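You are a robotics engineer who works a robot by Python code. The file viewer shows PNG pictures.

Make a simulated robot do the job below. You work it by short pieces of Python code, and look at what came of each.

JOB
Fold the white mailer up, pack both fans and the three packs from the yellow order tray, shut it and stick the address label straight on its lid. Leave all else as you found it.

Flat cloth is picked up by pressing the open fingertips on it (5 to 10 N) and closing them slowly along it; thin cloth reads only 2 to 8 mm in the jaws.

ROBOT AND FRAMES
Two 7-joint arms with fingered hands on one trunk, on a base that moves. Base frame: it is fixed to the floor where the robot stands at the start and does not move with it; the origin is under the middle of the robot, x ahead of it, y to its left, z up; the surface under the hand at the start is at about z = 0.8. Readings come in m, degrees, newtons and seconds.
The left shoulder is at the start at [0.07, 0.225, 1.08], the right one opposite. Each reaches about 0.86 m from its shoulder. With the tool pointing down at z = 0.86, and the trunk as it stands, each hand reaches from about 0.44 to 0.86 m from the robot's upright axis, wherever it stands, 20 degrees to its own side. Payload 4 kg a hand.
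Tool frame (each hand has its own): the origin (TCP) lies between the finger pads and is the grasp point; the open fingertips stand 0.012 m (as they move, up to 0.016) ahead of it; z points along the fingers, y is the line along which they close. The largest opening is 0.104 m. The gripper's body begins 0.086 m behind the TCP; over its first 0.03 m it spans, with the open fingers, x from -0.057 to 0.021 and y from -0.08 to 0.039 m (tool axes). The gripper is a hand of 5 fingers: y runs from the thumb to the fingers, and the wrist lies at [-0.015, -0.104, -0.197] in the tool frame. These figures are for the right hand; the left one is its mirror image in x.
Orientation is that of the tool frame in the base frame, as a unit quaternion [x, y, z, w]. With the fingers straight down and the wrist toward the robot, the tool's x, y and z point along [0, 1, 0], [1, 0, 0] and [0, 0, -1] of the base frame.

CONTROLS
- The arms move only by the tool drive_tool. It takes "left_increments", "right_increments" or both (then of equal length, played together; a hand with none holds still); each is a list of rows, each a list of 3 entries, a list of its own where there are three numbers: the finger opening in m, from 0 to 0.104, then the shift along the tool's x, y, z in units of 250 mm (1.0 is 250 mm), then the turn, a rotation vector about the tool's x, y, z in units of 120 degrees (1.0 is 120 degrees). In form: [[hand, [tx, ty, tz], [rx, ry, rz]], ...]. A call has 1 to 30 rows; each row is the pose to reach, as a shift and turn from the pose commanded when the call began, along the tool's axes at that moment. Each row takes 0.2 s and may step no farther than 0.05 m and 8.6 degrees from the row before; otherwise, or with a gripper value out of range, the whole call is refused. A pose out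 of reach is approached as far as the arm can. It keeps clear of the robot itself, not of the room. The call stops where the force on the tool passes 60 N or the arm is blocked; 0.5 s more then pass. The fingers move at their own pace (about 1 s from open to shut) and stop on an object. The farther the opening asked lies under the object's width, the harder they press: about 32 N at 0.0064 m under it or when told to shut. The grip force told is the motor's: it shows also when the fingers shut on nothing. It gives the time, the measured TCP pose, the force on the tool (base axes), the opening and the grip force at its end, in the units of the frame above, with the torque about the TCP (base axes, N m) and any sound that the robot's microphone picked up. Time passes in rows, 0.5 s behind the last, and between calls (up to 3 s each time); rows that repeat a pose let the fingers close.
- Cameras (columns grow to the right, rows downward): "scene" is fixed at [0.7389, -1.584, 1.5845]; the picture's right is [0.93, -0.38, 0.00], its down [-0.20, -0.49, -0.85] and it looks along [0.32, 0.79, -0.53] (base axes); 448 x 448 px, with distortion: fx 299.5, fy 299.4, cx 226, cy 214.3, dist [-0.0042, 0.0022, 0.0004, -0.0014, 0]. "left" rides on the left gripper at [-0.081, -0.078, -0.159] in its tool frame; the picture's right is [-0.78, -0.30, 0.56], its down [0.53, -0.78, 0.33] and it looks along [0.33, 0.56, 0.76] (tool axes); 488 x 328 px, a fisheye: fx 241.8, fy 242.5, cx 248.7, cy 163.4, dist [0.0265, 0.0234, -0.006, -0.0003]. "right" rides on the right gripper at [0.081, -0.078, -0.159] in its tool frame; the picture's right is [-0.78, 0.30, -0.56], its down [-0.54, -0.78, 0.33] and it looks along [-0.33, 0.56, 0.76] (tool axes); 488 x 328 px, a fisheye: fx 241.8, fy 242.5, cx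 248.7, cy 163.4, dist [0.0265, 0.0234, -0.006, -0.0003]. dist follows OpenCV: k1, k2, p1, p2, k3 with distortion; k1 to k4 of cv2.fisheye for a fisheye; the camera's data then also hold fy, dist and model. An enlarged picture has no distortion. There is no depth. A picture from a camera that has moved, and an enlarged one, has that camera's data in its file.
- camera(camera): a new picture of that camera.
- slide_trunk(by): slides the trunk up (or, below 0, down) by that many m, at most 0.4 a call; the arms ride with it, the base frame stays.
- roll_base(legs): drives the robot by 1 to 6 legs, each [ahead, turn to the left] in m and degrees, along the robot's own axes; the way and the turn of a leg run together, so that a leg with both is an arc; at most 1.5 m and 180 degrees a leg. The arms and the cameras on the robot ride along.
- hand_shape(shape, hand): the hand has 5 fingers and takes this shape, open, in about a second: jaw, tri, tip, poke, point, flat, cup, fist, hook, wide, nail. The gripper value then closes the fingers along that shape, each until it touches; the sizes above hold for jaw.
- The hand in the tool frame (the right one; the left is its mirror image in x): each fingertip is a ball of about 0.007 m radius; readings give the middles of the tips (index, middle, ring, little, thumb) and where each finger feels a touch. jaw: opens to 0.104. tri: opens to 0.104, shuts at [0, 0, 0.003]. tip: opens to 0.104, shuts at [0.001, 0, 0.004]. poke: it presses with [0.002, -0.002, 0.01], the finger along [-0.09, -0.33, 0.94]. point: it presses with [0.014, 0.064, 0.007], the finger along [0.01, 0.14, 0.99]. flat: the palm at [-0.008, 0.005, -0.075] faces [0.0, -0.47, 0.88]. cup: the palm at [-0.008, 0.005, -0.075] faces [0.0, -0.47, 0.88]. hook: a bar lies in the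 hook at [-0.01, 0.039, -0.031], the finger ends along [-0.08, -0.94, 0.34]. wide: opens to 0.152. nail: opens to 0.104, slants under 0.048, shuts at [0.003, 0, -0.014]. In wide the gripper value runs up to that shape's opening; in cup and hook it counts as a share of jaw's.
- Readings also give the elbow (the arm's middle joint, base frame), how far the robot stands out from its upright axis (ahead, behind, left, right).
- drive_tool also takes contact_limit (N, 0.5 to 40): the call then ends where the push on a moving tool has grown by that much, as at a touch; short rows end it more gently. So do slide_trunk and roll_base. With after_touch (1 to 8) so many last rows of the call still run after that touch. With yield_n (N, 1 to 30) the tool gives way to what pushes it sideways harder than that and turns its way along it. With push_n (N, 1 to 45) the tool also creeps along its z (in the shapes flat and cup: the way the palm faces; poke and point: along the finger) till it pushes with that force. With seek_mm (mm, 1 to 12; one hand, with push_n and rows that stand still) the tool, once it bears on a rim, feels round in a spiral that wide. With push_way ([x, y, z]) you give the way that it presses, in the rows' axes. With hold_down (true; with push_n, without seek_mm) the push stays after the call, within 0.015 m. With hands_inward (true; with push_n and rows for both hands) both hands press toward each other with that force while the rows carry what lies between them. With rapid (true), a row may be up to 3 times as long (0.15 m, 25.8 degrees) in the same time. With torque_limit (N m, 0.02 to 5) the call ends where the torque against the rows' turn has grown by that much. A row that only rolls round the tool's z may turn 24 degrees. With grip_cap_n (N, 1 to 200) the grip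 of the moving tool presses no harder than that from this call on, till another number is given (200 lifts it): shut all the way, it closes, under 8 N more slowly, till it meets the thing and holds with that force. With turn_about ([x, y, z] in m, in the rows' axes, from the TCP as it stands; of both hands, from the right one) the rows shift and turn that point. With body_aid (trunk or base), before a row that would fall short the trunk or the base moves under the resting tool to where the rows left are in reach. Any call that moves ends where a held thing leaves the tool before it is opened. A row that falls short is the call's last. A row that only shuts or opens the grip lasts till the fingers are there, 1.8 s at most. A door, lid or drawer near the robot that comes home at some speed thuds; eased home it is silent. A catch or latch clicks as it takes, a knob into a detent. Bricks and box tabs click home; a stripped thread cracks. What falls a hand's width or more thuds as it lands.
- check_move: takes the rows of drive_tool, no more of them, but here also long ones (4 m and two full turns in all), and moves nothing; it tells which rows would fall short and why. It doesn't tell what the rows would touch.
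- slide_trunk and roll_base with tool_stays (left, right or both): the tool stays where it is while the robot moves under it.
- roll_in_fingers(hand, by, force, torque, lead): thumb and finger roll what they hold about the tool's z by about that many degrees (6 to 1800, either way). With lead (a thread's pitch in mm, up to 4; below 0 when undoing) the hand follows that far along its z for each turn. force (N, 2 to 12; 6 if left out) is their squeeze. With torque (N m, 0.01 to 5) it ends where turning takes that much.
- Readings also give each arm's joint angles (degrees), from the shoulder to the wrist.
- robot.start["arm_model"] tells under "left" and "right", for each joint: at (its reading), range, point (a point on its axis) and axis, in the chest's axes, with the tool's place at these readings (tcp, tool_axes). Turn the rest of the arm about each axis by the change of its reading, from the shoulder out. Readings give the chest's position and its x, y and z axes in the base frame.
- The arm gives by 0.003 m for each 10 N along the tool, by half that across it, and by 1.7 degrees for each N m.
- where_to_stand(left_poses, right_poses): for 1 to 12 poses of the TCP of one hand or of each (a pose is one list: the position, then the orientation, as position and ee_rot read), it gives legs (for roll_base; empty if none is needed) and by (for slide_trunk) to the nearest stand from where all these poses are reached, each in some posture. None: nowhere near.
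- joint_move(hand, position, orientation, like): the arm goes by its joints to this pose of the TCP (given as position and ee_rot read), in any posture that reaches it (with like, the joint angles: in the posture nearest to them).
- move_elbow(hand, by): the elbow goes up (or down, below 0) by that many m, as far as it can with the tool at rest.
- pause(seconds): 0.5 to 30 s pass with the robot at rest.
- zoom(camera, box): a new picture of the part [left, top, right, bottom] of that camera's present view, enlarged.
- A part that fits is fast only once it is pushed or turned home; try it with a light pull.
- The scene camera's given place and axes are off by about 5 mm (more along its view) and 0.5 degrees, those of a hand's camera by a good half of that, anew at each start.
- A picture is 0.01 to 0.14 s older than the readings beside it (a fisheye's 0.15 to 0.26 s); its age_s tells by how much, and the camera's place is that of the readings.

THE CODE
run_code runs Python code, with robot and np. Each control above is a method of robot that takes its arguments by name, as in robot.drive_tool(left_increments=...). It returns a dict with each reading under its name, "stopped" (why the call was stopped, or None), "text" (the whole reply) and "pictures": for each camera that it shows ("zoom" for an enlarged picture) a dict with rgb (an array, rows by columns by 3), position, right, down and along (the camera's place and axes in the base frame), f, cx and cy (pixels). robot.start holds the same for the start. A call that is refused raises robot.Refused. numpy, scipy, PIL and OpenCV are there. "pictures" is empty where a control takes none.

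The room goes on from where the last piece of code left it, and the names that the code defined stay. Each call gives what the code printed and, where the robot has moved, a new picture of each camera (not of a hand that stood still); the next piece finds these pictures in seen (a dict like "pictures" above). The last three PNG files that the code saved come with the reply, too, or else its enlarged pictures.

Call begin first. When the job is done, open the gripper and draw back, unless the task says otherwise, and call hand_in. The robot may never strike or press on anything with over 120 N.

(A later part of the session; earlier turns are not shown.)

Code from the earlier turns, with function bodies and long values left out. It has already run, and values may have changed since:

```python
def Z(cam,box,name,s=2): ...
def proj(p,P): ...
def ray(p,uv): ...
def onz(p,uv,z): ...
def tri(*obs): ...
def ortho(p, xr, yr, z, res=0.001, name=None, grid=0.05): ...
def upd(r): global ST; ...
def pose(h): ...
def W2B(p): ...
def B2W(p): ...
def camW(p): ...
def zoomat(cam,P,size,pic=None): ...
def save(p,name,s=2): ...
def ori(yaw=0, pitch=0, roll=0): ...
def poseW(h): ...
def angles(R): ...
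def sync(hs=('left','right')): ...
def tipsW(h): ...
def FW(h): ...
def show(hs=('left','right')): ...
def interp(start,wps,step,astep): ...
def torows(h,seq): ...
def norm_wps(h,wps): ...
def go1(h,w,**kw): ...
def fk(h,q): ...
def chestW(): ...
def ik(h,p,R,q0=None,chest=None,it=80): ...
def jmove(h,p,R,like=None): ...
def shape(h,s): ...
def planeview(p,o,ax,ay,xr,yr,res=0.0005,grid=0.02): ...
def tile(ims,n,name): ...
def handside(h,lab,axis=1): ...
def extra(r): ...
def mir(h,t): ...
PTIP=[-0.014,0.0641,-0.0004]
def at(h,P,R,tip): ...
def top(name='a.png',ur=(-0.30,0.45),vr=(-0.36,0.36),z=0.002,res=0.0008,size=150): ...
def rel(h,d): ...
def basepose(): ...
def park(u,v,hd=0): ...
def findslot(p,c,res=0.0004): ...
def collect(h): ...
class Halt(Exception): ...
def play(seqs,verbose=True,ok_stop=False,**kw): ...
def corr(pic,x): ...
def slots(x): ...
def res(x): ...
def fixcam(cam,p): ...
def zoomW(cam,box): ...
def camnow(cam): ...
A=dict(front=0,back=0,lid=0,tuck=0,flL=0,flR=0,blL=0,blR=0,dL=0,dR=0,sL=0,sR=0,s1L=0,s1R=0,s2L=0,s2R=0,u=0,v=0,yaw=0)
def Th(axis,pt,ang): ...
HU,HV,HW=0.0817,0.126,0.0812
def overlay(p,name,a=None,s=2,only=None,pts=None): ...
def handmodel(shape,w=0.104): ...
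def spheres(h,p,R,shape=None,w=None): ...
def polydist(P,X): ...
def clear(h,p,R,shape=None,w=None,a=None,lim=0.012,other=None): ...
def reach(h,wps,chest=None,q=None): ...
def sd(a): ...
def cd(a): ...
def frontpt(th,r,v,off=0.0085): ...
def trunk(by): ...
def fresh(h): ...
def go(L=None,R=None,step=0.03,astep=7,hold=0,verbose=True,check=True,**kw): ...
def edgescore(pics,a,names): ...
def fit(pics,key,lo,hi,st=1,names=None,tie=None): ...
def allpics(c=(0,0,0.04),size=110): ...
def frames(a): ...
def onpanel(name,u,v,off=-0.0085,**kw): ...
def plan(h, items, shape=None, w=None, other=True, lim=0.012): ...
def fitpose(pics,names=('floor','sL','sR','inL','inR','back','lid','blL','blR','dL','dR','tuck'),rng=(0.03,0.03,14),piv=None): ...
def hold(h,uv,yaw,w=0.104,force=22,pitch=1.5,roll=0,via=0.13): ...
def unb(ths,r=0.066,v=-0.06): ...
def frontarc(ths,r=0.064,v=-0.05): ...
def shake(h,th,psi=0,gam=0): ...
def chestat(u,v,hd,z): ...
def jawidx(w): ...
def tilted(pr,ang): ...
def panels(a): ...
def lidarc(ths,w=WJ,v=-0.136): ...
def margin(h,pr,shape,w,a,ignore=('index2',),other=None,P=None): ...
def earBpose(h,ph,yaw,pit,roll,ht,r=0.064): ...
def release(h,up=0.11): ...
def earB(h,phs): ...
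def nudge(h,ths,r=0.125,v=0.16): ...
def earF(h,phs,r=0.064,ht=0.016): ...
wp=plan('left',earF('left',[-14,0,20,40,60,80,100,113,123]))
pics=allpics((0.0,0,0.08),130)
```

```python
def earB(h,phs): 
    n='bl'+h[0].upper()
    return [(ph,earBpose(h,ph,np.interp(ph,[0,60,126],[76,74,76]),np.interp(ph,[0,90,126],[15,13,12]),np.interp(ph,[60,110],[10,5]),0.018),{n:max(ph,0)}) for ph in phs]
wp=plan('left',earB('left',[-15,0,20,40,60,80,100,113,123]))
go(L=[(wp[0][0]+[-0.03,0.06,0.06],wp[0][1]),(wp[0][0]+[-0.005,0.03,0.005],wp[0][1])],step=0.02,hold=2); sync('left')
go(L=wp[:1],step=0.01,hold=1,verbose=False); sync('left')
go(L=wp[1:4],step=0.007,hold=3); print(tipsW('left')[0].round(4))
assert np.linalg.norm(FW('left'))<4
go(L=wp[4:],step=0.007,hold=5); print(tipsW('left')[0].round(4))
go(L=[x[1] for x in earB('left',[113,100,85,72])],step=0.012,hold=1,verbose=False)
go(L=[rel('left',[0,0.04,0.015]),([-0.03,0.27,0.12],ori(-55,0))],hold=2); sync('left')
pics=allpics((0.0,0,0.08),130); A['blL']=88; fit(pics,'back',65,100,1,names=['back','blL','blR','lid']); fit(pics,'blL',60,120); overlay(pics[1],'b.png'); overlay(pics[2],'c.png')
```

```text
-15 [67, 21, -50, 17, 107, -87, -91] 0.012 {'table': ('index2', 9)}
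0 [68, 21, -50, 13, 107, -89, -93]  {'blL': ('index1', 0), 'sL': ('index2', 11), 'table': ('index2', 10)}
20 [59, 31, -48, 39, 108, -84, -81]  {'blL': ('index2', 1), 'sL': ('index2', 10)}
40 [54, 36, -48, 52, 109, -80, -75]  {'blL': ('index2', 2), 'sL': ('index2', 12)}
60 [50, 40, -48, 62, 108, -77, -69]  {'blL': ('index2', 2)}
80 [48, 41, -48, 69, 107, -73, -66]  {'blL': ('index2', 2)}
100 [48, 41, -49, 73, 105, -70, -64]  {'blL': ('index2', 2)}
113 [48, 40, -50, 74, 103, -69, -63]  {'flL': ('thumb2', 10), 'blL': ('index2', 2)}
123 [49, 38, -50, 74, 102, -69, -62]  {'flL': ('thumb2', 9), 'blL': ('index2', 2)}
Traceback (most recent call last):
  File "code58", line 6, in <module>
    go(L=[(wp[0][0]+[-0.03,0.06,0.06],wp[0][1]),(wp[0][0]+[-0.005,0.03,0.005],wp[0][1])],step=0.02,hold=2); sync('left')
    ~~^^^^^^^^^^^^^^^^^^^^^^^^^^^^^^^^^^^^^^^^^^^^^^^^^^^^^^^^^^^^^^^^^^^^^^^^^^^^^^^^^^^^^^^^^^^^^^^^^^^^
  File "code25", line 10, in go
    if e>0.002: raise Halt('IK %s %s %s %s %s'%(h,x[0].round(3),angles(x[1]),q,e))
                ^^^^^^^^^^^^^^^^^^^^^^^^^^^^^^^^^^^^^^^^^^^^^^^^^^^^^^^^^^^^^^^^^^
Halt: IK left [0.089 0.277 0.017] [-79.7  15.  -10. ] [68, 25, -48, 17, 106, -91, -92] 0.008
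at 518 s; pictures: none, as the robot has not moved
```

```python
def earB(h,phs): 
    n='bl'+h[0].upper()
    return [(ph,earBpose(h,ph,np.interp(ph,[0,40,126],[62,70,77]),np.interp(ph,[0,90,126],[14,13,12]),np.interp(ph,[0,60,110],[15,10,5]),0.018,r=np.interp(ph,[0,30],[0.068,0.064])),{n:max(ph,0)}) for ph in phs]
wp=plan('left',earB('left',[-12,0,20,40,60,80,100,113,123]))
go(L=[(wp[0][0]+[-0.03,0.06,0.06],wp[0][1]),(wp[0][0]+[-0.005,0.03,0.005],wp[0][1])],step=0.02,hold=2); sync('left')
go(L=wp[:1],step=0.01,hold=1,verbose=False); sync('left')
go(L=wp[1:4],step=0.007,hold=3); print(tipsW('left')[0].round(4))
assert np.linalg.norm(FW('left'))<4
go(L=wp[4:],step=0.007,hold=5); print(tipsW('left')[0].round(4))
go(L=[x[1] for x in earB('left',[113,100,85,72])],step=0.012,hold=1,verbose=False)
go(L=[rel('left',[0,0.04,0.015]),([-0.03,0.27,0.12],ori(-55,0))],hold=2); sync('left')
pics=allpics((0.0,0,0.08),130); A['blL']=88; fit(pics,'back',65,100,1,names=['back','blL','blR','lid']); fit(pics,'blL',60,120); overlay(pics[1],'b.png'); overlay(pics[2],'c.png')
```

```text
-12 [58, 31, -48, 39, 109, -76, -70]  {'blL': ('thumb2', 11), 'table': ('index2', 10)}
0 [55, 35, -48, 46, 109, -75, -67]  {'blL': ('index1', -1), 'sL': ('index2', 11), 'table': ('index2', 10)}
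20 [53, 37, -48, 52, 109, -76, -68]  {'blL': ('index2', 1), 'sL': ('index2', 10)}
40 [52, 39, -48, 57, 109, -76, -69]  {'blL': ('index2', 1), 'sL': ('index2', 12)}
60 [49, 41, -48, 65, 109, -74, -67]  {'blL': ('index2', 2)}
80 [48, 42, -49, 70, 107, -71, -65]  {'blL': ('index2', 2)}
100 [48, 41, -50, 74, 105, -69, -64]  {'blL': ('index2', 2)}
113 [49, 40, -51, 74, 104, -69, -63]  {'flL': ('thumb2', 10), 'blL': ('index2', 2)}
123 [50, 38, -51, 73, 103, -69, -63]  {'flL': ('thumb2', 10), 'blL': ('index2', 2)}
L p [0.0753 0.2735 0.002 ] ypr [-65.9  14.2 -15.2] F [-0.5  1.4  1. ] w 0.0 gf 0.1 point q [58, 32, -45, 35, 108, -80, -73] err [-1.   1.3 -1.2]
  touch left [[-0.0183, 0.0675, 0.0056], None, None, None, None]
L p [0.0343 0.2378 0.0033] ypr [-73.5  13.6 -11.5] F [ 0.6 -0.1 -0.1] w 0.0963 gf 0.1 point q [51, 39, -47, 58, 108, -76, -68] err [ 1.  -0.5  0.1]
[0.043  0.1775 0.0204]
  touch left [[-0.0116, 0.0692, 0.0053], None, None, None, None]
L p [0.0152 0.1599 0.0101] ypr [-80.5  12.2  -4.9] F [1.2 0.6 0.5] w 0.0 gf 0.0 point q [50, 38, -51, 73, 103, -70, -63] err [1.8 0.9 2.2]
[0.0126 0.097  0.0238]
L p [-0.0286  0.27    0.1207] ypr [-55.    0.2   0.1] F [-0.1  1.1  0.7] w 0.096 gf 0.1 point q [53, 62, -48, 102, 91, -67, -25] err [1.4 0.  0.7]
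back [(83.0, 2151), (80.0, 2069), (94.0, 1173)] med 1330
blL [(83.0, 531), (81.0, 511), (66.0, 340)] med 313
at 539 s; pictures: scene, left, b.png, c.png
```

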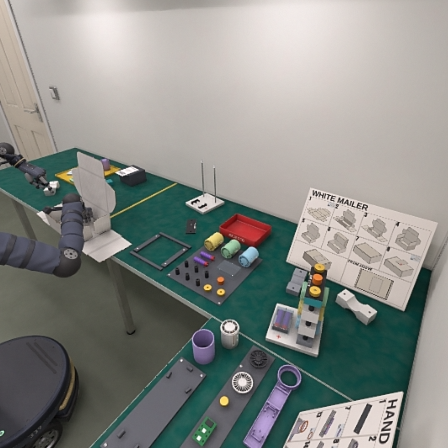

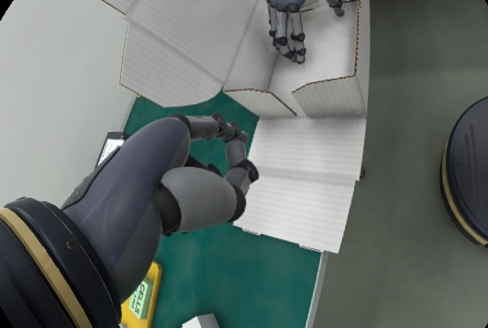

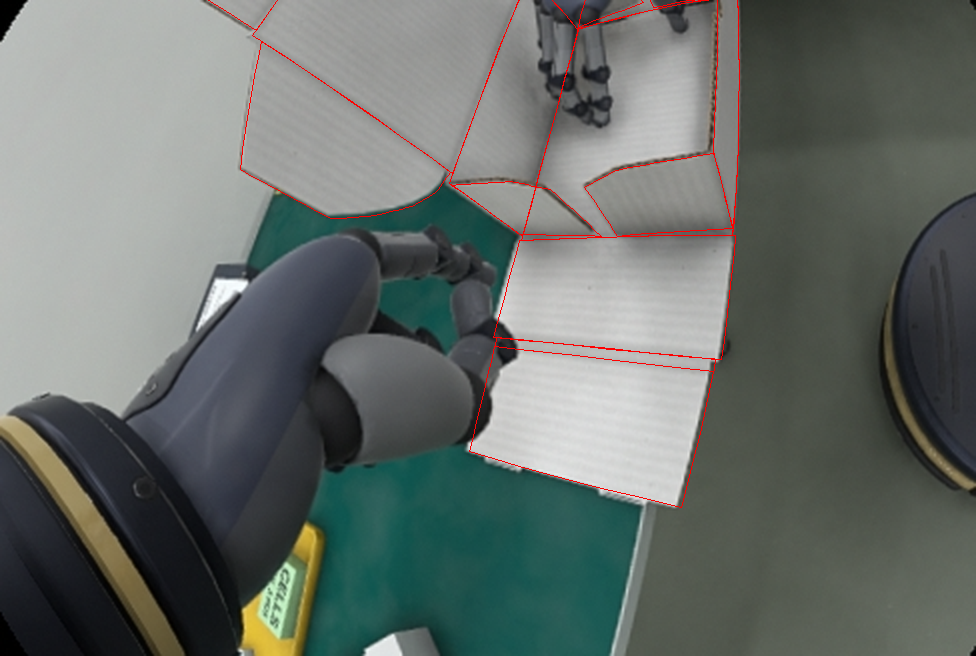

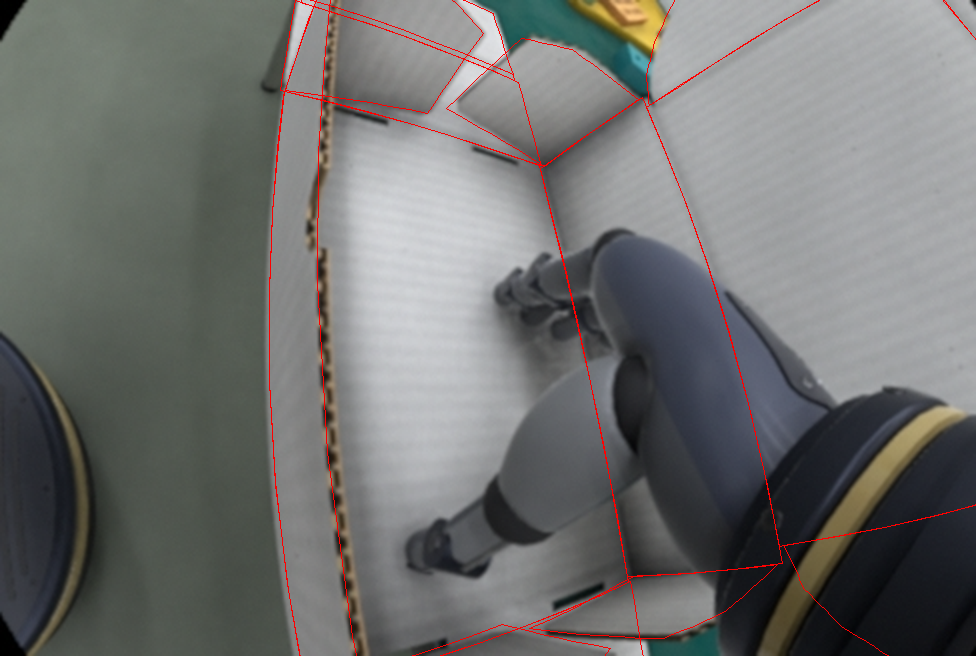

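```python
A.update(back=82,blL=83)
print(clear('right',[-0.024,-0.046,0.014],ori(52,1.5),'jaw',0.1,lim=0.02))
release('right',0.05); hold('right',(-0.024,-0.046),52,w=0.1,via=0.045)
pics=allpics((0.0,0,0.08),130); fitpose(pics,names=('floor','sL','sR','inL','inR','front','back'),rng=(0.003,0.003,1))
def sideA(h,als):
    s=1 if h=='left' else -1; n='s'+h[0].upper(); out=[]
    for al in als:
        R=ori(-s*np.interp(al,[0,30,88],[15,28,55])+A['yaw'],np.interp(al,[0,30,88],[42,36,18]))
        u=np.interp(al,[0,12,50,88],[-0.069,-0.066,-0.055,-0.04])
        out.append((al,at(h,onpanel(n,u,s*(HV+0.068),off=-0.0095,**{n:al}),R,PTIP),{n:max(al,0)}))
    return out
wp=plan('left',sideA('left',[-14,0,12,30,50,70,88])); print(onpanel('sL',-0.069,0.194))
```

```text
{'floor': ('thumb2', 1), 'back': ('little2', 14), 'flR': ('thumb2', 16), 'table': ('thumb2', 3)}
  touch right [None, [-0.008, 0.059, 0.012], None, None, [0.0005, -0.0611, 0.0069]]
R p [-0.0235 -0.0434  0.0122] ypr [51.8  2.2 -0.5] F [-2.7 -3.2 24.6] w 0.1009 gf 0.0 jaw q [44, 31, -55, 102, 50, -64, 4] err [0. 0. 0.]
[[0.007, 0.005, 0.011], [0.02, -0.006, 0.01], [0.033, -0.016, 0.015], [0.045, -0.027, 0.033], [-0.06, -0.09, 0.009]]
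[(-4491, array([-1.9300e-02,  3.0000e-04, -3.7724e+00])), (-4487, array([-1.9200e-02,  4.0000e-04, -3.7903e+00])), (-4485, array([-1.9300e-02,  3.0000e-04, -3.7608e+00]))]
-14 [-27, 32, -9, 112, 0, 0, 24]  {'sL': ('index1', 5), 'spL': ('index1', 11), 'table': ('index2', 11)}
0 [-28, 34, -8, 115, 1, -2, 24]  {'sL': ('index1', -9), 'spL': ('index1', 1), 'inL': ('index1', 8), 'table': ('index2', 11)}
12 [-25, 44, -10, 117, 5, -3, 28]  {'sL': ('index1', -8), 'spL': ('index1', -3), 'inL': ('index1', 3), 'table': ('index2', 9)}
30 [-18, 60, -18, 118, 12, -3, 34]  {'sL': ('index1', -7), 'spL': ('index1', -8), 'inL': ('index1', -7)}
50 [16, 76, -51, 118, 23, -1, 37]  {'sL': ('index1', -2), 'spL': ('index1', -2), 'inL': ('index0', -4)}
70 [96, 73, -131, 115, 28, 5, 45]  {'sL': ('index2', 3), 'spL': ('index1', 3), 'inL': ('index1', 4)}
88 [112, 61, -147, 111, 12, 11, 67]  {'flL': ('index2', 4), 'sL': ('index2', 2), 'spL': ('index2', 7), 'inL': ('index1', 8)}
[-0.07536425  0.19846789 -0.0077    ]
at 547 s; pictures: scene, right, 394_zoom.png
```

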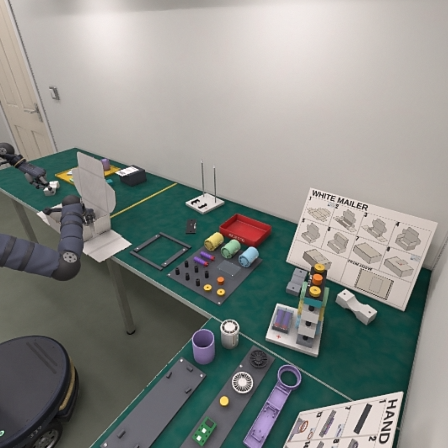

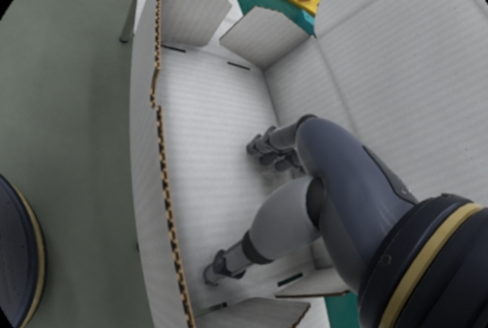

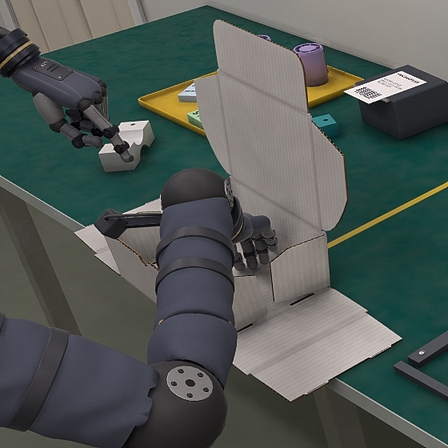

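```python
def sideA(h,als):
    s=1 if h=='left' else -1; n='s'+h[0].upper(); out=[]
    for al in als:
        R=ori(-s*np.interp(al,[0,30,60,88],[0,10,35,55])+A['yaw'],np.interp(al,[0,30,60,88],[33,26,14,8]),-s*np.interp(al,[0,30,60,88],[0,15,15,5]))
        u=np.interp(al,[0,12,50,88],[-0.069,-0.066,-0.058,-0.045])
        out.append((al,at(h,onpanel(n,u,s*(HV+0.068),off=-0.0095,**{n:al}),R,PTIP),{n:max(al,0)}))
    return out
s0=sideA('left',[-20])[0][1]
pre=[('a',at('left',[-0.11,0.27,0.06],ori(-30,5),PTIP),{}),('b',at('left',[-0.125,0.24,-0.01],ori(-15,15),PTIP),{}),('c',(s0[0]+[-0.035,0.01,0],s0[1]),{})]
wp=plan('left',pre+sideA('left',[-20,0,12,30,45,60,75,88]))
```

```text
a [27, 96, -54, 131, 61, -25, 20]  {}
b [23, 84, -75, 134, -20, -39, 92]  {}
c [12, 63, -78, 125, -53, -63, 108]  {}
-20 [16, 59, -76, 122, -48, -61, 104]  {'sL': ('index1', 6), 'table': ('index2', 12)}
0 [17, 63, -75, 126, -45, -61, 103]  {'sL': ('index1', -7), 'spL': ('index1', 4), 'inL': ('index1', 11), 'table': ('index2', 11)}
12 [20, 68, -74, 128, -40, -51, 107]  {'sL': ('index1', -7), 'spL': ('index1', 0), 'inL': ('index1', 6), 'table': ('index2', 9)}
30 [24, 75, -72, 129, -31, -35, 112]  {'sL': ('index1', -8), 'spL': ('index1', -7), 'inL': ('index1', -4)}
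45 [45, 80, -82, 125, 3, -15, 83]  {'sL': ('index1', -4), 'spL': ('index1', -5), 'inL': ('index0', -9)}
60 [104, 73, -138, 118, 102, -6, -9]  {'sL': ('index1', 1), 'spL': ('index1', 0), 'inL': ('index0', 0)}
75 [98, 70, -125, 114, 113, -19, -26]  {'sL': ('index2', 2), 'spL': ('index1', 3), 'inL': ('index1', 4)}
88 [98, 65, -121, 110, 116, -27, -35]  {'flL': ('index2', 4), 'sL': ('index2', 3), 'spL': ('index2', 6), 'inL': ('index1', 7)}
at 547 s; pictures: none, as the robot has not moved
```

```python
def sideA(h,als):
    s=1 if h=='left' else -1; n='s'+h[0].upper(); out=[]
    for al in als:
        R=ori(-s*np.interp(al,[0,30,60,88],[0,3,20,45])+A['yaw'],np.interp(al,[0,30,60,88],[33,22,2,-2]),-s*np.interp(al,[0,30,60,88],[0,12,18,8]))
        u=np.interp(al,[0,12,50,88],[-0.069,-0.066,-0.064,-0.05])
        out.append((al,at(h,onpanel(n,u,s*(HV+0.068),off=-0.0095,**{n:al}),R,PTIP),{n:max(al,0)}))
    return out
wp=plan('left',pre+sideA('left',[-20,0,12,30,45,60,75,88]))
rows=torows('left',[x+(0.1,) for x in wp]); r=robot.check_move(left_increments=rows); print(r['text'])
```

```text
a [27, 96, -54, 131, 61, -25, 20]  {}
b [23, 84, -75, 134, -20, -39, 92]  {}
c [12, 63, -78, 125, -53, -63, 108]  {}
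-20 [16, 59, -76, 122, -48, -61, 104]  {'sL': ('index1', 6), 'table': ('index2', 12)}
0 [17, 63, -75, 126, -45, -61, 103]  {'sL': ('index1', -7), 'spL': ('index1', 4), 'inL': ('index1', 11), 'table': ('index2', 11)}
12 [20, 67, -74, 129, -36, -56, 103]  {'sL': ('index1', -6), 'spL': ('index1', 1), 'inL': ('index1', 7), 'table': ('index2', 9)}
30 [26, 72, -72, 134, -19, -48, 101]  {'sL': ('index1', -8), 'spL': ('index1', -5), 'inL': ('index1', -1)}
45 [41, 78, -74, 132, 18, -33, 76]  {'sL': ('index1', -6), 'spL': ('index1', -8), 'inL': ('index1', -8)}
60 [58, 77, -80, 125, 66, -35, 35]  {'sL': ('index1', -1), 'spL': ('index1', -2), 'inL': ('index0', -5)}
75 [64, 71, -80, 119, 81, -44, 12]  {'sL': ('index2', 2), 'spL': ('index1', 2), 'inL': ('index1', 2)}
88 [68, 66, -79, 115, 87, -50, -2]  {'flL': ('index2', 5), 'sL': ('index2', 2), 'spL': ('index1', 4), 'inL': ('index1', 5)}
every row is in reach
left fingertips at the last pose, as now bent (base frame): [[0.433, -0.159, 0.868], [0.379, -0.109, 0.925], [0.381, -0.094, 0.928], [0.384, -0.082, 0.93], [0.404, -0.151, 0.897]]
at 547 s; pictures: scene
```

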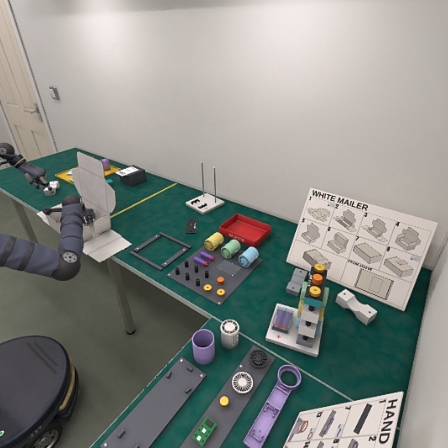

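```python
go(L=wp[:3],step=0.02,hold=2); sync('left')
go(L=wp[3],step=0.01,hold=2); sync('left'); print(tipsW('left')[0].round(4))
go(L=wp[4:8],step=0.007,hold=3); print(tipsW('left')[0].round(4))
pics=allpics((0.0,0.1,0.08),110); fit(pics,'sL',20,70); fit(pics,'s1L',-5,20,tie='s2L'); overlay(pics[1],'b.png'); overlay(pics[2],'c.png')
```

```text
L p [-0.1653  0.2197 -0.0657] ypr [-4.  32.7  0.3] F [-0.4 -0.1 -0.1] w 0.096 gf 0.1 point q [12, 63, -78, 125, -53, -63, 108] err [-1.9  1.1  0.9]
L p [-0.127   0.2073 -0.0669] ypr [-3.6 33.2 -0.3] F [-0.1 -0.6  0.3] w 0.096 gf 0.0 point q [16, 59, -76, 122, -48, -61, 105] err [ 1.3 -1.4 -0.3]
[-0.0761  0.1901 -0.0329]
  touch left [[-0.0192, 0.0603, -0.0325], None, None, None, None]
L p [-0.1317  0.2139  0.0245] ypr [-15.3  12.  -15.1] F [-1.7  1.1 -1.9] w 0.096 gf 0.0 point q [39, 79, -73, 132, 18, -33, 76] err [-2.4  2.8 -0.8]
[-0.0759  0.1881  0.0406]
sL [(51.0, 501), (57.0, 423), (43.0, 390)] med 351
s1L [(-1.0, 515), (6.0, 354), (18.0, 343)] med 311
at 557 s; pictures: scene, right, left, b.png, c.png
```

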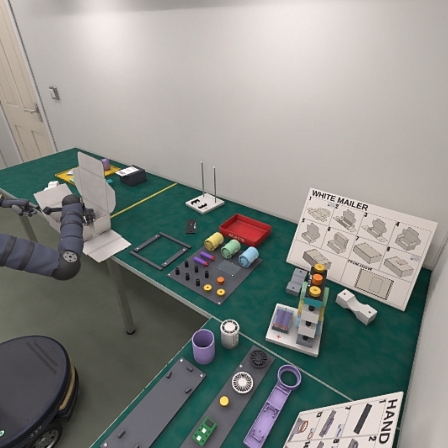

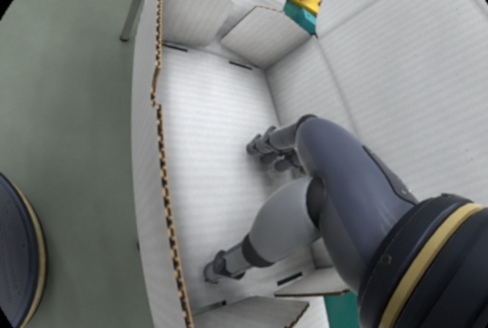

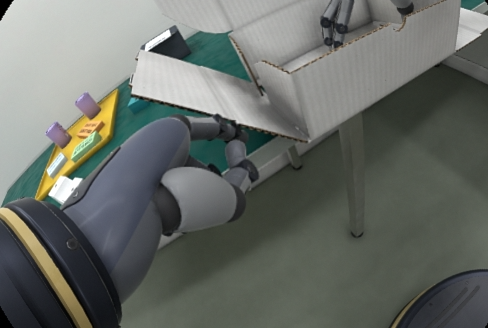

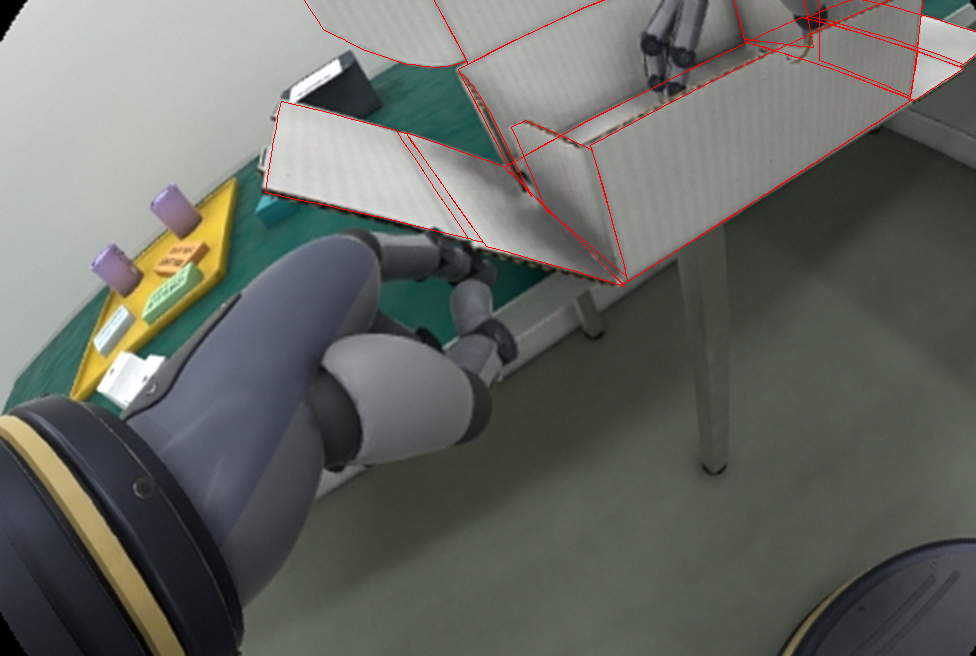

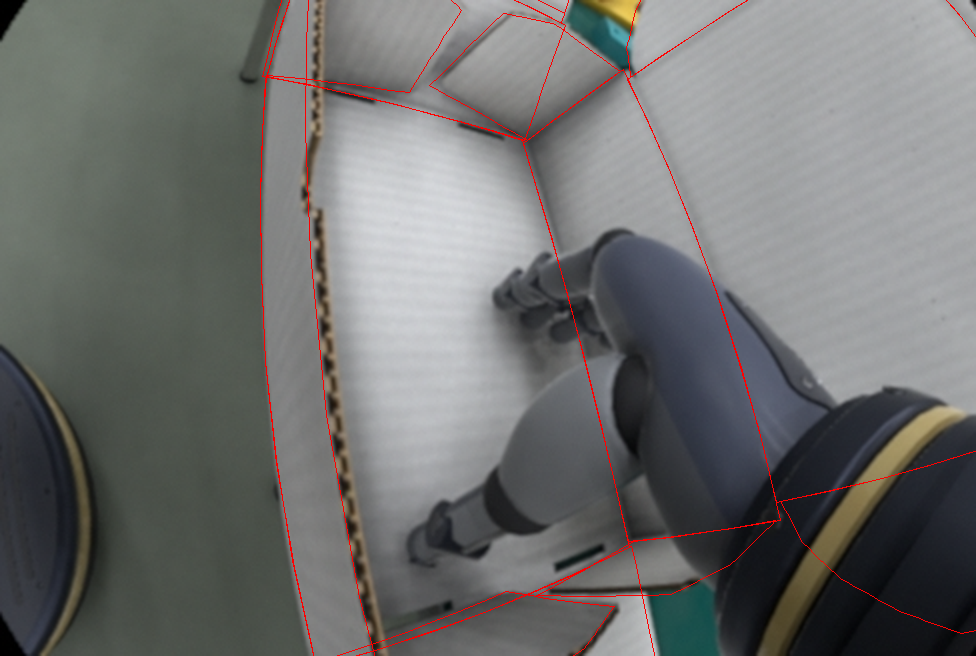

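```python
A.update(s1L=0,s2L=0)
go(L=[x[1] for x in sideA('left',[52,60,68,75,82,88])],step=0.007,hold=4); print(tipsW('left')[0].round(4))
pics=allpics((0.0,0.1,0.08),110); A['sL']=88; fit(pics,'sL',70,100,names=['sL','inL']); fit(pics,'back',65,100,1,names=['back','blL','blR','lid']); fit(pics,'front',70,100); A.update(flL=89,blL=89); overlay(pics[0],'a.png'); overlay(pics[1],'b.png'); overlay(pics[2],'c.png')
```

```text
touch left [[-0.0177, 0.0695, -0.0028], None, None, None, None]
L p [-0.0939  0.1997  0.0689] ypr [-48.7  -1.9  -8.1] F [0.4 1.  0.7] w 0.096 gf 0.1 point q [68, 66, -79, 115, 88, -51, -2] err [-2.2  1.   0.6]
[-0.063   0.1447  0.068 ]
sL [(89.0, 956), (99.0, 623), (71.0, 622)] med 610
back [(80.0, 1868), (70.0, 1125), (68.0, 1118)] med 1134
front [(89.0, 1505), (87.0, 1399), (80.0, 1005)] med 1005
at 562 s; pictures: scene, left, a.png, b.png, c.png
```

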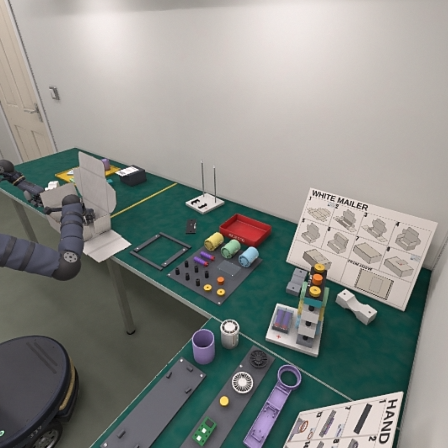

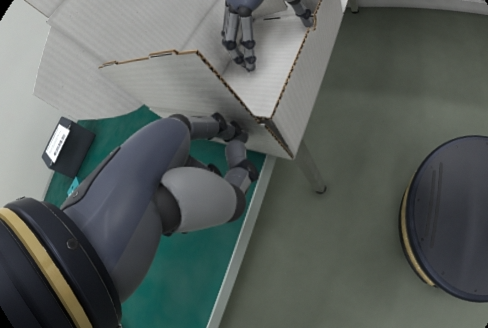

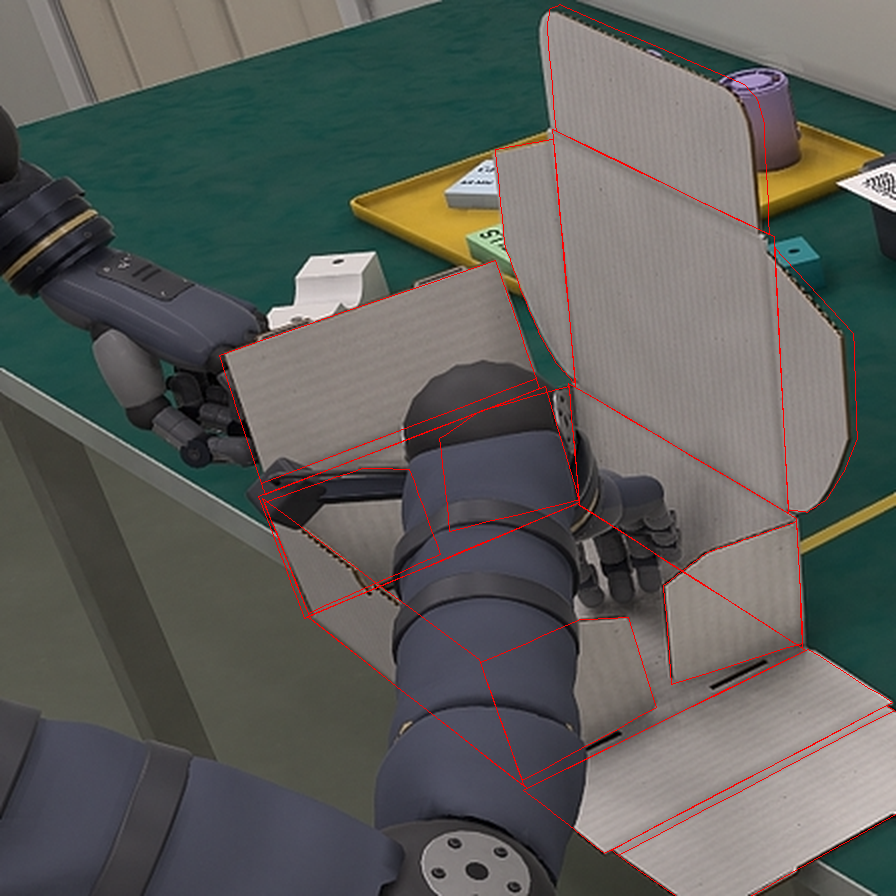

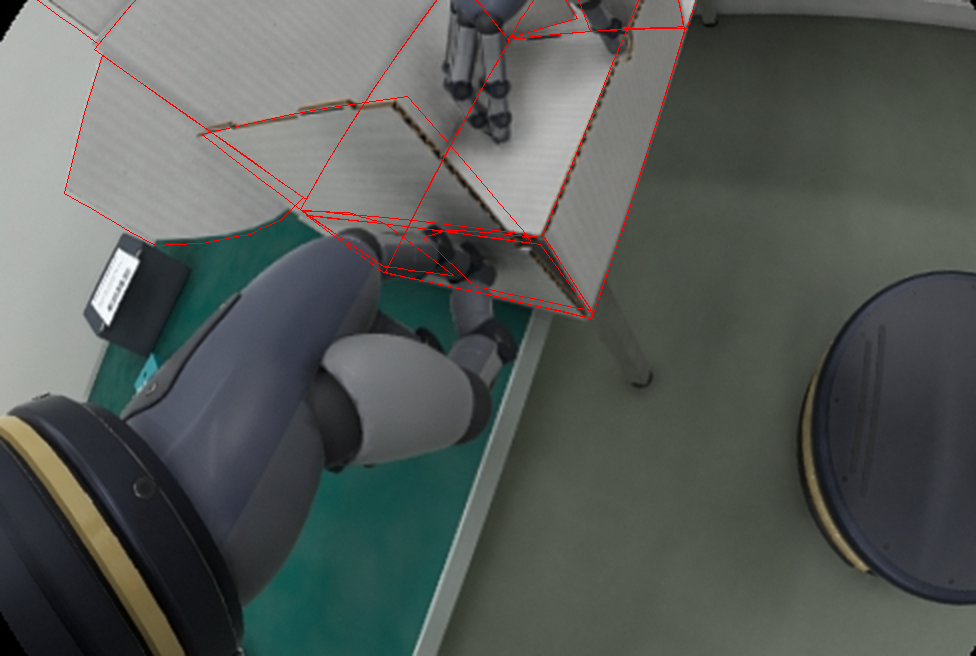

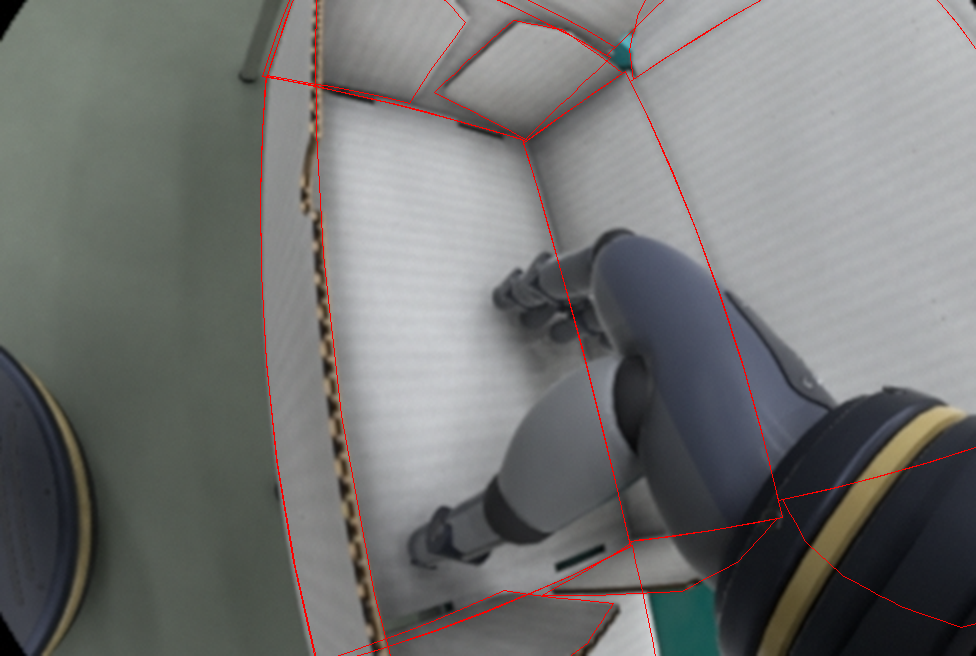

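```python
A.update(back=81,front=88)
go(L=[x[1] for x in sideA('left',[75,60,48])],step=0.012,hold=1,verbose=False)
go(L=[rel('left',[-0.015,0.03,0.0]),([-0.09,0.33,0.08],ori(-55,5))],hold=1,verbose=False)
shape('left','jaw'); sync('left')
go(L=[([-0.02,0.33,0.10],ori(-85,20),0.104)],hold=2); sync('left')
pics=allpics((0.0,0.1,0.08),110); fit(pics,'sL',35,80,names=['sL','inL']); overlay(pics[1],'b.png')
def rollpose(h,al,be,pit,rho=0.06,uc=-0.008,w=None,vt=0.1362,yaw=88):
    s=1 if h=='left' else -1; n=h[0].upper(); kw={'s'+n:al,'s1'+n:be/2,'s2'+n:be/2}
    F=onpanel('in'+n,uc+0.011,s*(0.214+rho),off=-0.009,**kw)
    Fl=np.linalg.inv(frames(A)['floor'])@np.r_[F,1]
    if w is None: w=float(np.clip((vt-s*Fl[1])/cd(pit)-0.015,0,0.104))
    R=ori(-s*yaw+A['yaw'],pit); p,R=at(h,F,R,[0.011,0.007+w/2,0.004])
    return ((al,be,round(w,4)),(p,R,w),kw)
def rollB(h,a0):
    it=[rollpose(h,al,0,np.interp(al,[45,90],[38,25]),0.064,w=0.104) for al in np.linspace(a0,90,4)]
    it+=[rollpose(h,90,be,np.interp(be,[0,60,90,120,150,180],[25,24,20,12,5,0]),np.interp(be,[0,60,150,180],[0.064,0.062,0.06,0.058]),w=(np.interp(be,[0,45],[0.104,0.075]) if be<=45 else None)) for be in(15,30,45,60,75,90,105,120,135,150,165,180)]
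    return it
def planw(h,items,lim=0.012):
    o='left' if h=='right' else 'right'; oth=spheres(o,*poseW(o)); rs=reach(h,[x[1] for x in items])
    for (lab,pr,kw),(q,e) in zip(items,rs): print(lab,q,e if e else '',clear(h,pr[0],pr[1],'jaw',pr[2],{**A,**kw},lim,oth))
    return [x[1] for x in items]
wp=planw('left',rollB('left',A['sL']-6))
```

```text
>> right_touch: [-, [-0.0088, 0.0595, 0.0114], -, -, [0.0026, -0.0638, 0.0069]]
L p [-0.0199  0.331   0.0999] ypr [-84.9  19.9   0. ] F [-0.3  0.3  0. ] w 0.1017 gf 0.0 jaw q [64, 62, -68, 70, 137, -79, -88] err [ 0.1  1.  -0.1]
sL [(60.0, 812), (75.0, 684), (55.0, 649)] med 611
(np.float64(54.0), 0, 0.104) [60, 52, -66, 59, 148, -85, -98]  {'inL': ('middle1', -7)}
(np.float64(66.0), 0, 0.104) [62, 54, -67, 68, 145, -80, -92]  {'inL': ('middle1', -4)}
(np.float64(78.0), 0, 0.104) [65, 54, -68, 75, 141, -75, -86]  {'inL': ('middle1', -2)}
(np.float64(90.0), 0, 0.104) [68, 53, -70, 80, 137, -70, -79]  {'inL': ('middle1', 1)}
(90, 15, np.float64(0.0943)) [68, 52, -71, 82, 136, -68, -77]  {'inL': ('middle2', 1)}
(90, 30, np.float64(0.0847)) [69, 50, -72, 84, 135, -65, -75]  {'inL': ('middle2', 1)}
(90, 45, np.float64(0.075)) [68, 49, -72, 85, 133, -62, -74]  {'inL': ('middle2', 1)}
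(90, 60, 0.0538) [68, 47, -74, 86, 132, -60, -72]  {'spL': ('thumb2', 10), 'inL': ('middle2', 1)}
(90, 75, 0.0623) [68, 46, -75, 86, 130, -59, -71]  {'flL': ('thumb2', 10), 'sL': ('thumb2', 2), 'spL': ('thumb2', 2), 'inL': ('middle2', 1)}
(90, 90, 0.0664) [68, 45, -77, 86, 127, -58, -71]  {'flL': ('thumb2', 3), 'sL': ('thumb2', 1), 'spL': ('thumb2', 5), 'inL': ('middle2', 1)}
(90, 105, 0.0651) [69, 44, -79, 86, 124, -57, -68]  {'flL': ('thumb2', 3), 'sL': ('thumb2', 1), 'spL': ('thumb1', 6), 'inL': ('middle2', 1)}
(90, 120, 0.0599) [71, 43, -82, 86, 120, -57, -66]  {'flL': ('thumb2', 3), 'sL': ('thumb2', 1), 'spL': ('thumb1', 6), 'inL': ('middle2', 1)}
(90, 135, 0.0514) [72, 42, -84, 86, 117, -57, -63]  {'flL': ('thumb2', 3), 'sL': ('thumb2', 1), 'spL': ('thumb0', 6), 'inL': ('middle2', 1)}
(90, 150, 0.04) [73, 42, -86, 85, 114, -57, -61]  {'flL': ('thumb2', 3), 'sL': ('thumb2', 1), 'spL': ('thumb0', 5), 'inL': ('middle2', 1)}
(90, 165, 0.0261) [74, 41, -87, 85, 112, -57, -60]  {'flL': ('thumb2', 3), 'blL': ('thumb2', 11), 'sL': ('thumb2', 1), 'spL': ('thumb0', 7), 'inL': ('middle2', 1)}
(90, 180, 0.0112) [75, 41, -88, 85, 111, -58, -59]  {'flL': ('thumb2', 3), 'blL': ('ring2', 7), 'sL': ('thumb2', 1), 'spL': ('little0', 6), 'inL': ('middle2', 1)}
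at 572 s; pictures: scene, left, b.png
```

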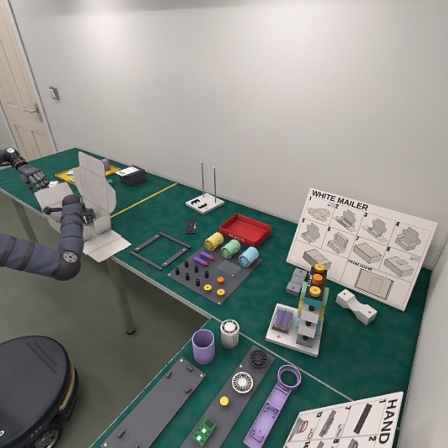

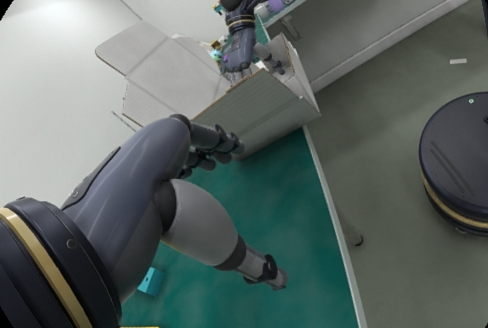

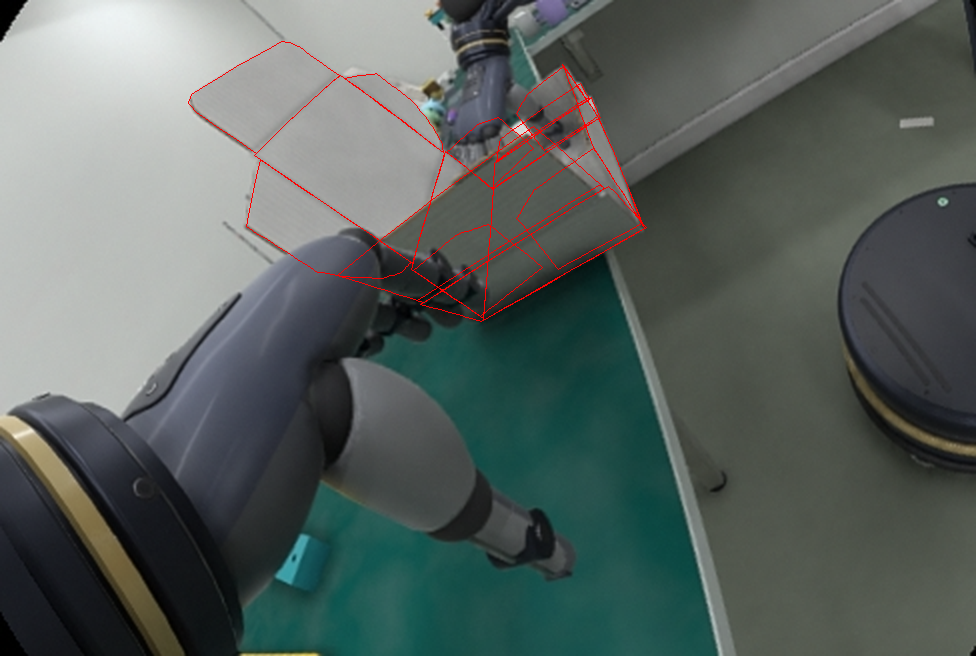

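```python
def rb(h,be,al=90):
    w=float(np.interp(be,[0,15,30,45,60,105],[0.104,0.094,0.085,0.075,0.066,0.066])) if be<=105 else None
    return rollpose(h,al,be,np.interp(be,[0,60,90,120,150,180],[25,24,20,12,5,0]),np.interp(be,[0,60,150,180],[0.064,0.062,0.06,0.058]),w=w)
go(L=[(wp[0][0]+[0,0.02,0],wp[0][1],0.104)],step=0.015,hold=1,verbose=False); sync('left')
go(L=wp[:4],step=0.008,hold=2)
go(L=[rb('left',b)[1] for b in(15,30,45)],step=0.006,hold=3); print(tipsW('left').round(3))
pics=allpics((0.0,0.1,0.08),110); A.update(sL=90,s1L=22,s2L=22); fit(pics,'sL',80,105); fit(pics,'s1L',0,45,tie='s2L'); overlay(pics[0],'a.png'); overlay(pics[1],'b.png'); overlay(pics[2],'c.png')
```

```text
touch left [[-0.0099, 0.0638, 0.0073], None, None, None, None]
L p [-0.0181  0.1894  0.1319] ypr [-92.   24.9  -0.1] F [-0.7  0.6 -0.6] w 0.1006 gf 0.0 jaw q [66, 53, -67, 80, 135, -71, -79] err [-1.4 -1.   0.4]
  touch left [[-0.0107, 0.0488, 0.0118], None, None, None, None]
L p [-0.0203  0.1289  0.1232] ypr [-91.9  24.1   0.1] F [1.1 1.8 1. ] w 0.0744 gf 0.1 jaw q [65, 48, -68, 85, 130, -64, -72] err [ 0.1  0.9 -1. ]
[[-0.028  0.085  0.137]
 [-0.011  0.086  0.138]
 [ 0.005  0.087  0.141]
 [ 0.02   0.09   0.155]
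 [-0.019  0.169  0.102]]
sL [(102.0, 533), (82.0, 502), (92.0, 499)] med 490
s1L [(14.0, 299), (22.0, 264), (44.0, 247)] med 214
at 585 s; pictures: scene, left, a.png, b.png, c.png
```

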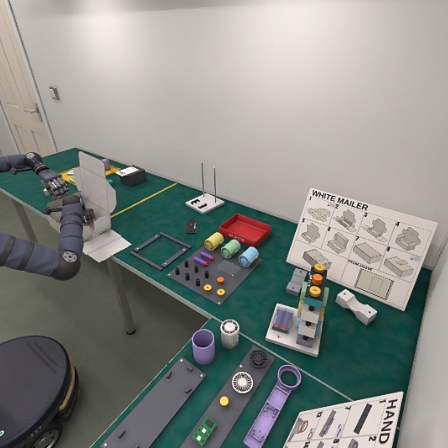

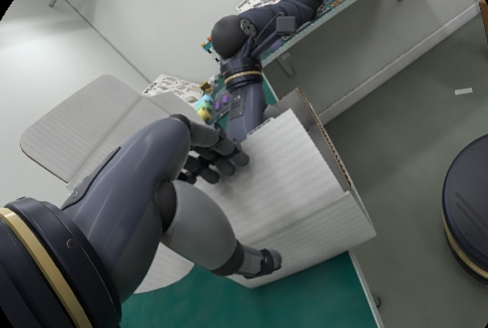

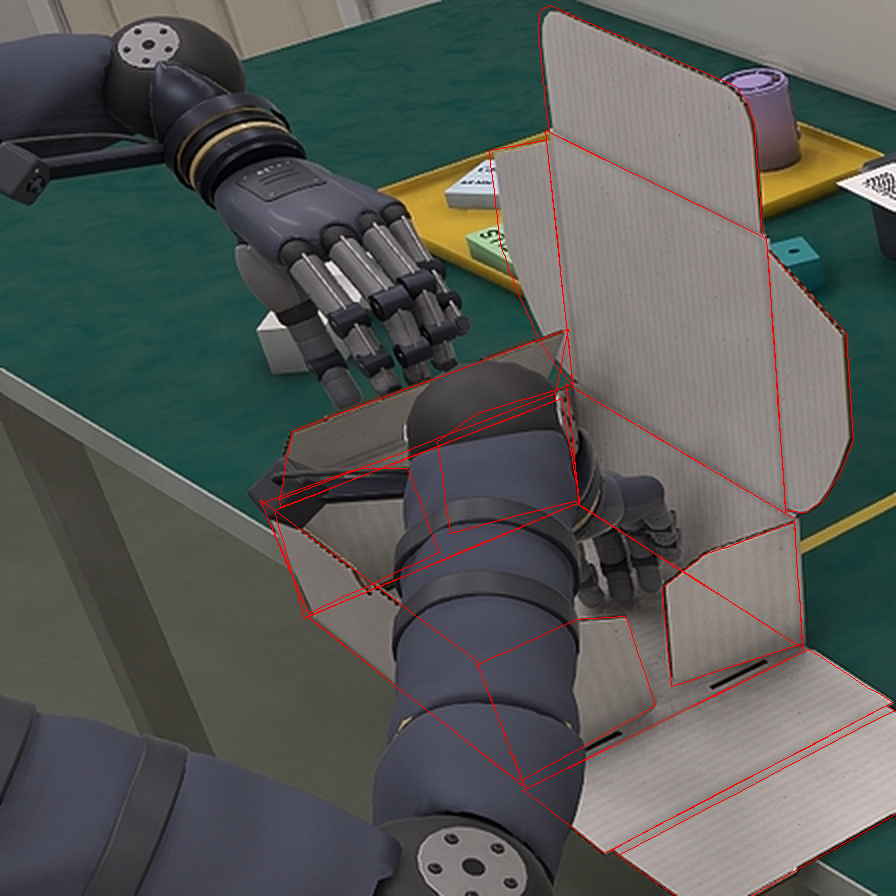

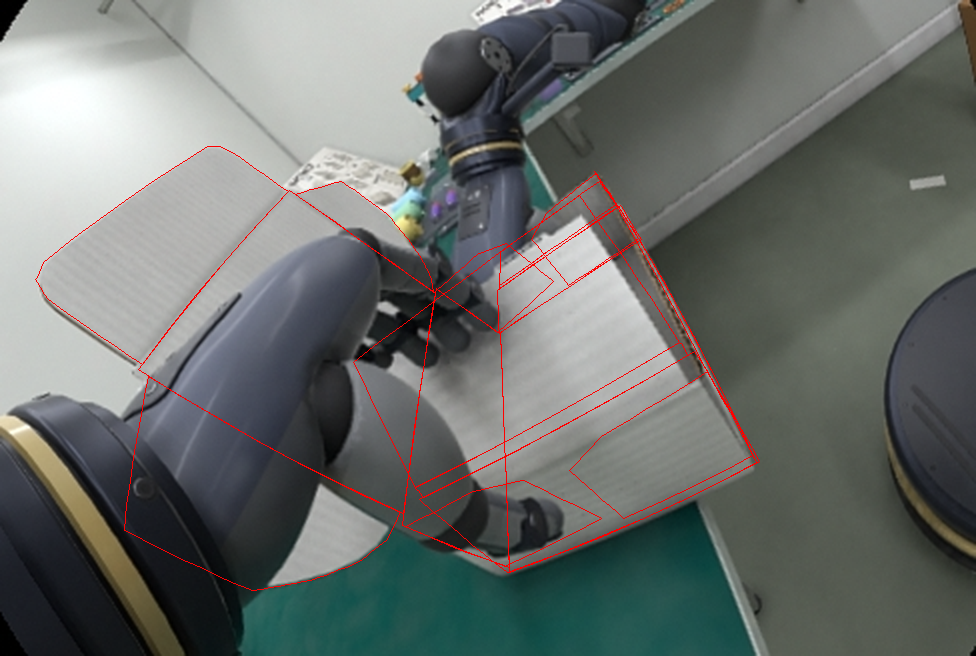

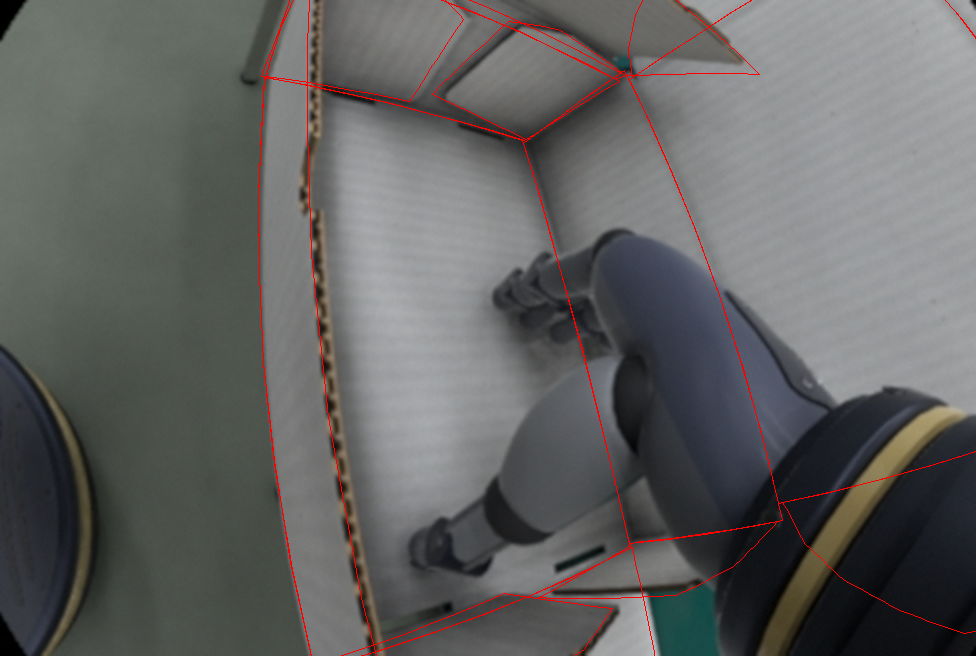

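```python
A.update(sL=90)
go(L=[rb('left',b)[1] for b in(60,75,90)],step=0.006,hold=3); print(tipsW('left').round(3))
A.update(s1L=45,s2L=45); pics=allpics((0.0,0.1,0.08),110); overlay(pics[1],'a.png')
assert np.linalg.norm(FW('left'))<8
go(L=[rb('left',b)[1] for b in(98,105,114,122)],step=0.006,hold=3); print(tipsW('left').round(3))
A.update(s1L=61,s2L=61); pics=allpics((0.0,0.1,0.08),110); overlay(pics[1],'b.png'); overlay(pics[2],'c.png')
```

```text
touch left [None, [0.01, 0.0401, 0.0134], None, None, None]
L p [-0.0248  0.0976  0.0851] ypr [-92.1  19.7  -0. ] F [-0.4  1.1  1. ] w 0.0668 gf 0.1 jaw q [65, 44, -73, 86, 124, -59, -70] err [-2.7 -1.4 -0.7]
[[-0.032  0.059  0.095]
 [-0.015  0.058  0.095]
 [ 0.001  0.058  0.099]
 [ 0.016  0.06   0.112]
 [-0.023  0.135  0.069]]
  touch left [None, [0.0142, 0.0339, 0.0108], [0.0269, 0.0275, 0.005], None, [0.0005, -0.0295, 0.0047]]
L p [-0.0234  0.1011  0.0575] ypr [-92.1  11.4  -0.1] F [1.2 1.7 2.7] w 0.0568 gf 1.1 jaw q [69, 42, -79, 86, 118, -58, -65] err [-1.4  0.5  0.2]
[[-0.031  0.065  0.061]
 [-0.014  0.066  0.06 ]
 [ 0.003  0.069  0.063]
 [ 0.018  0.07   0.075]
 [-0.022  0.136  0.047]]
at 598 s; pictures: scene, left, a.png, b.png, c.png
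```

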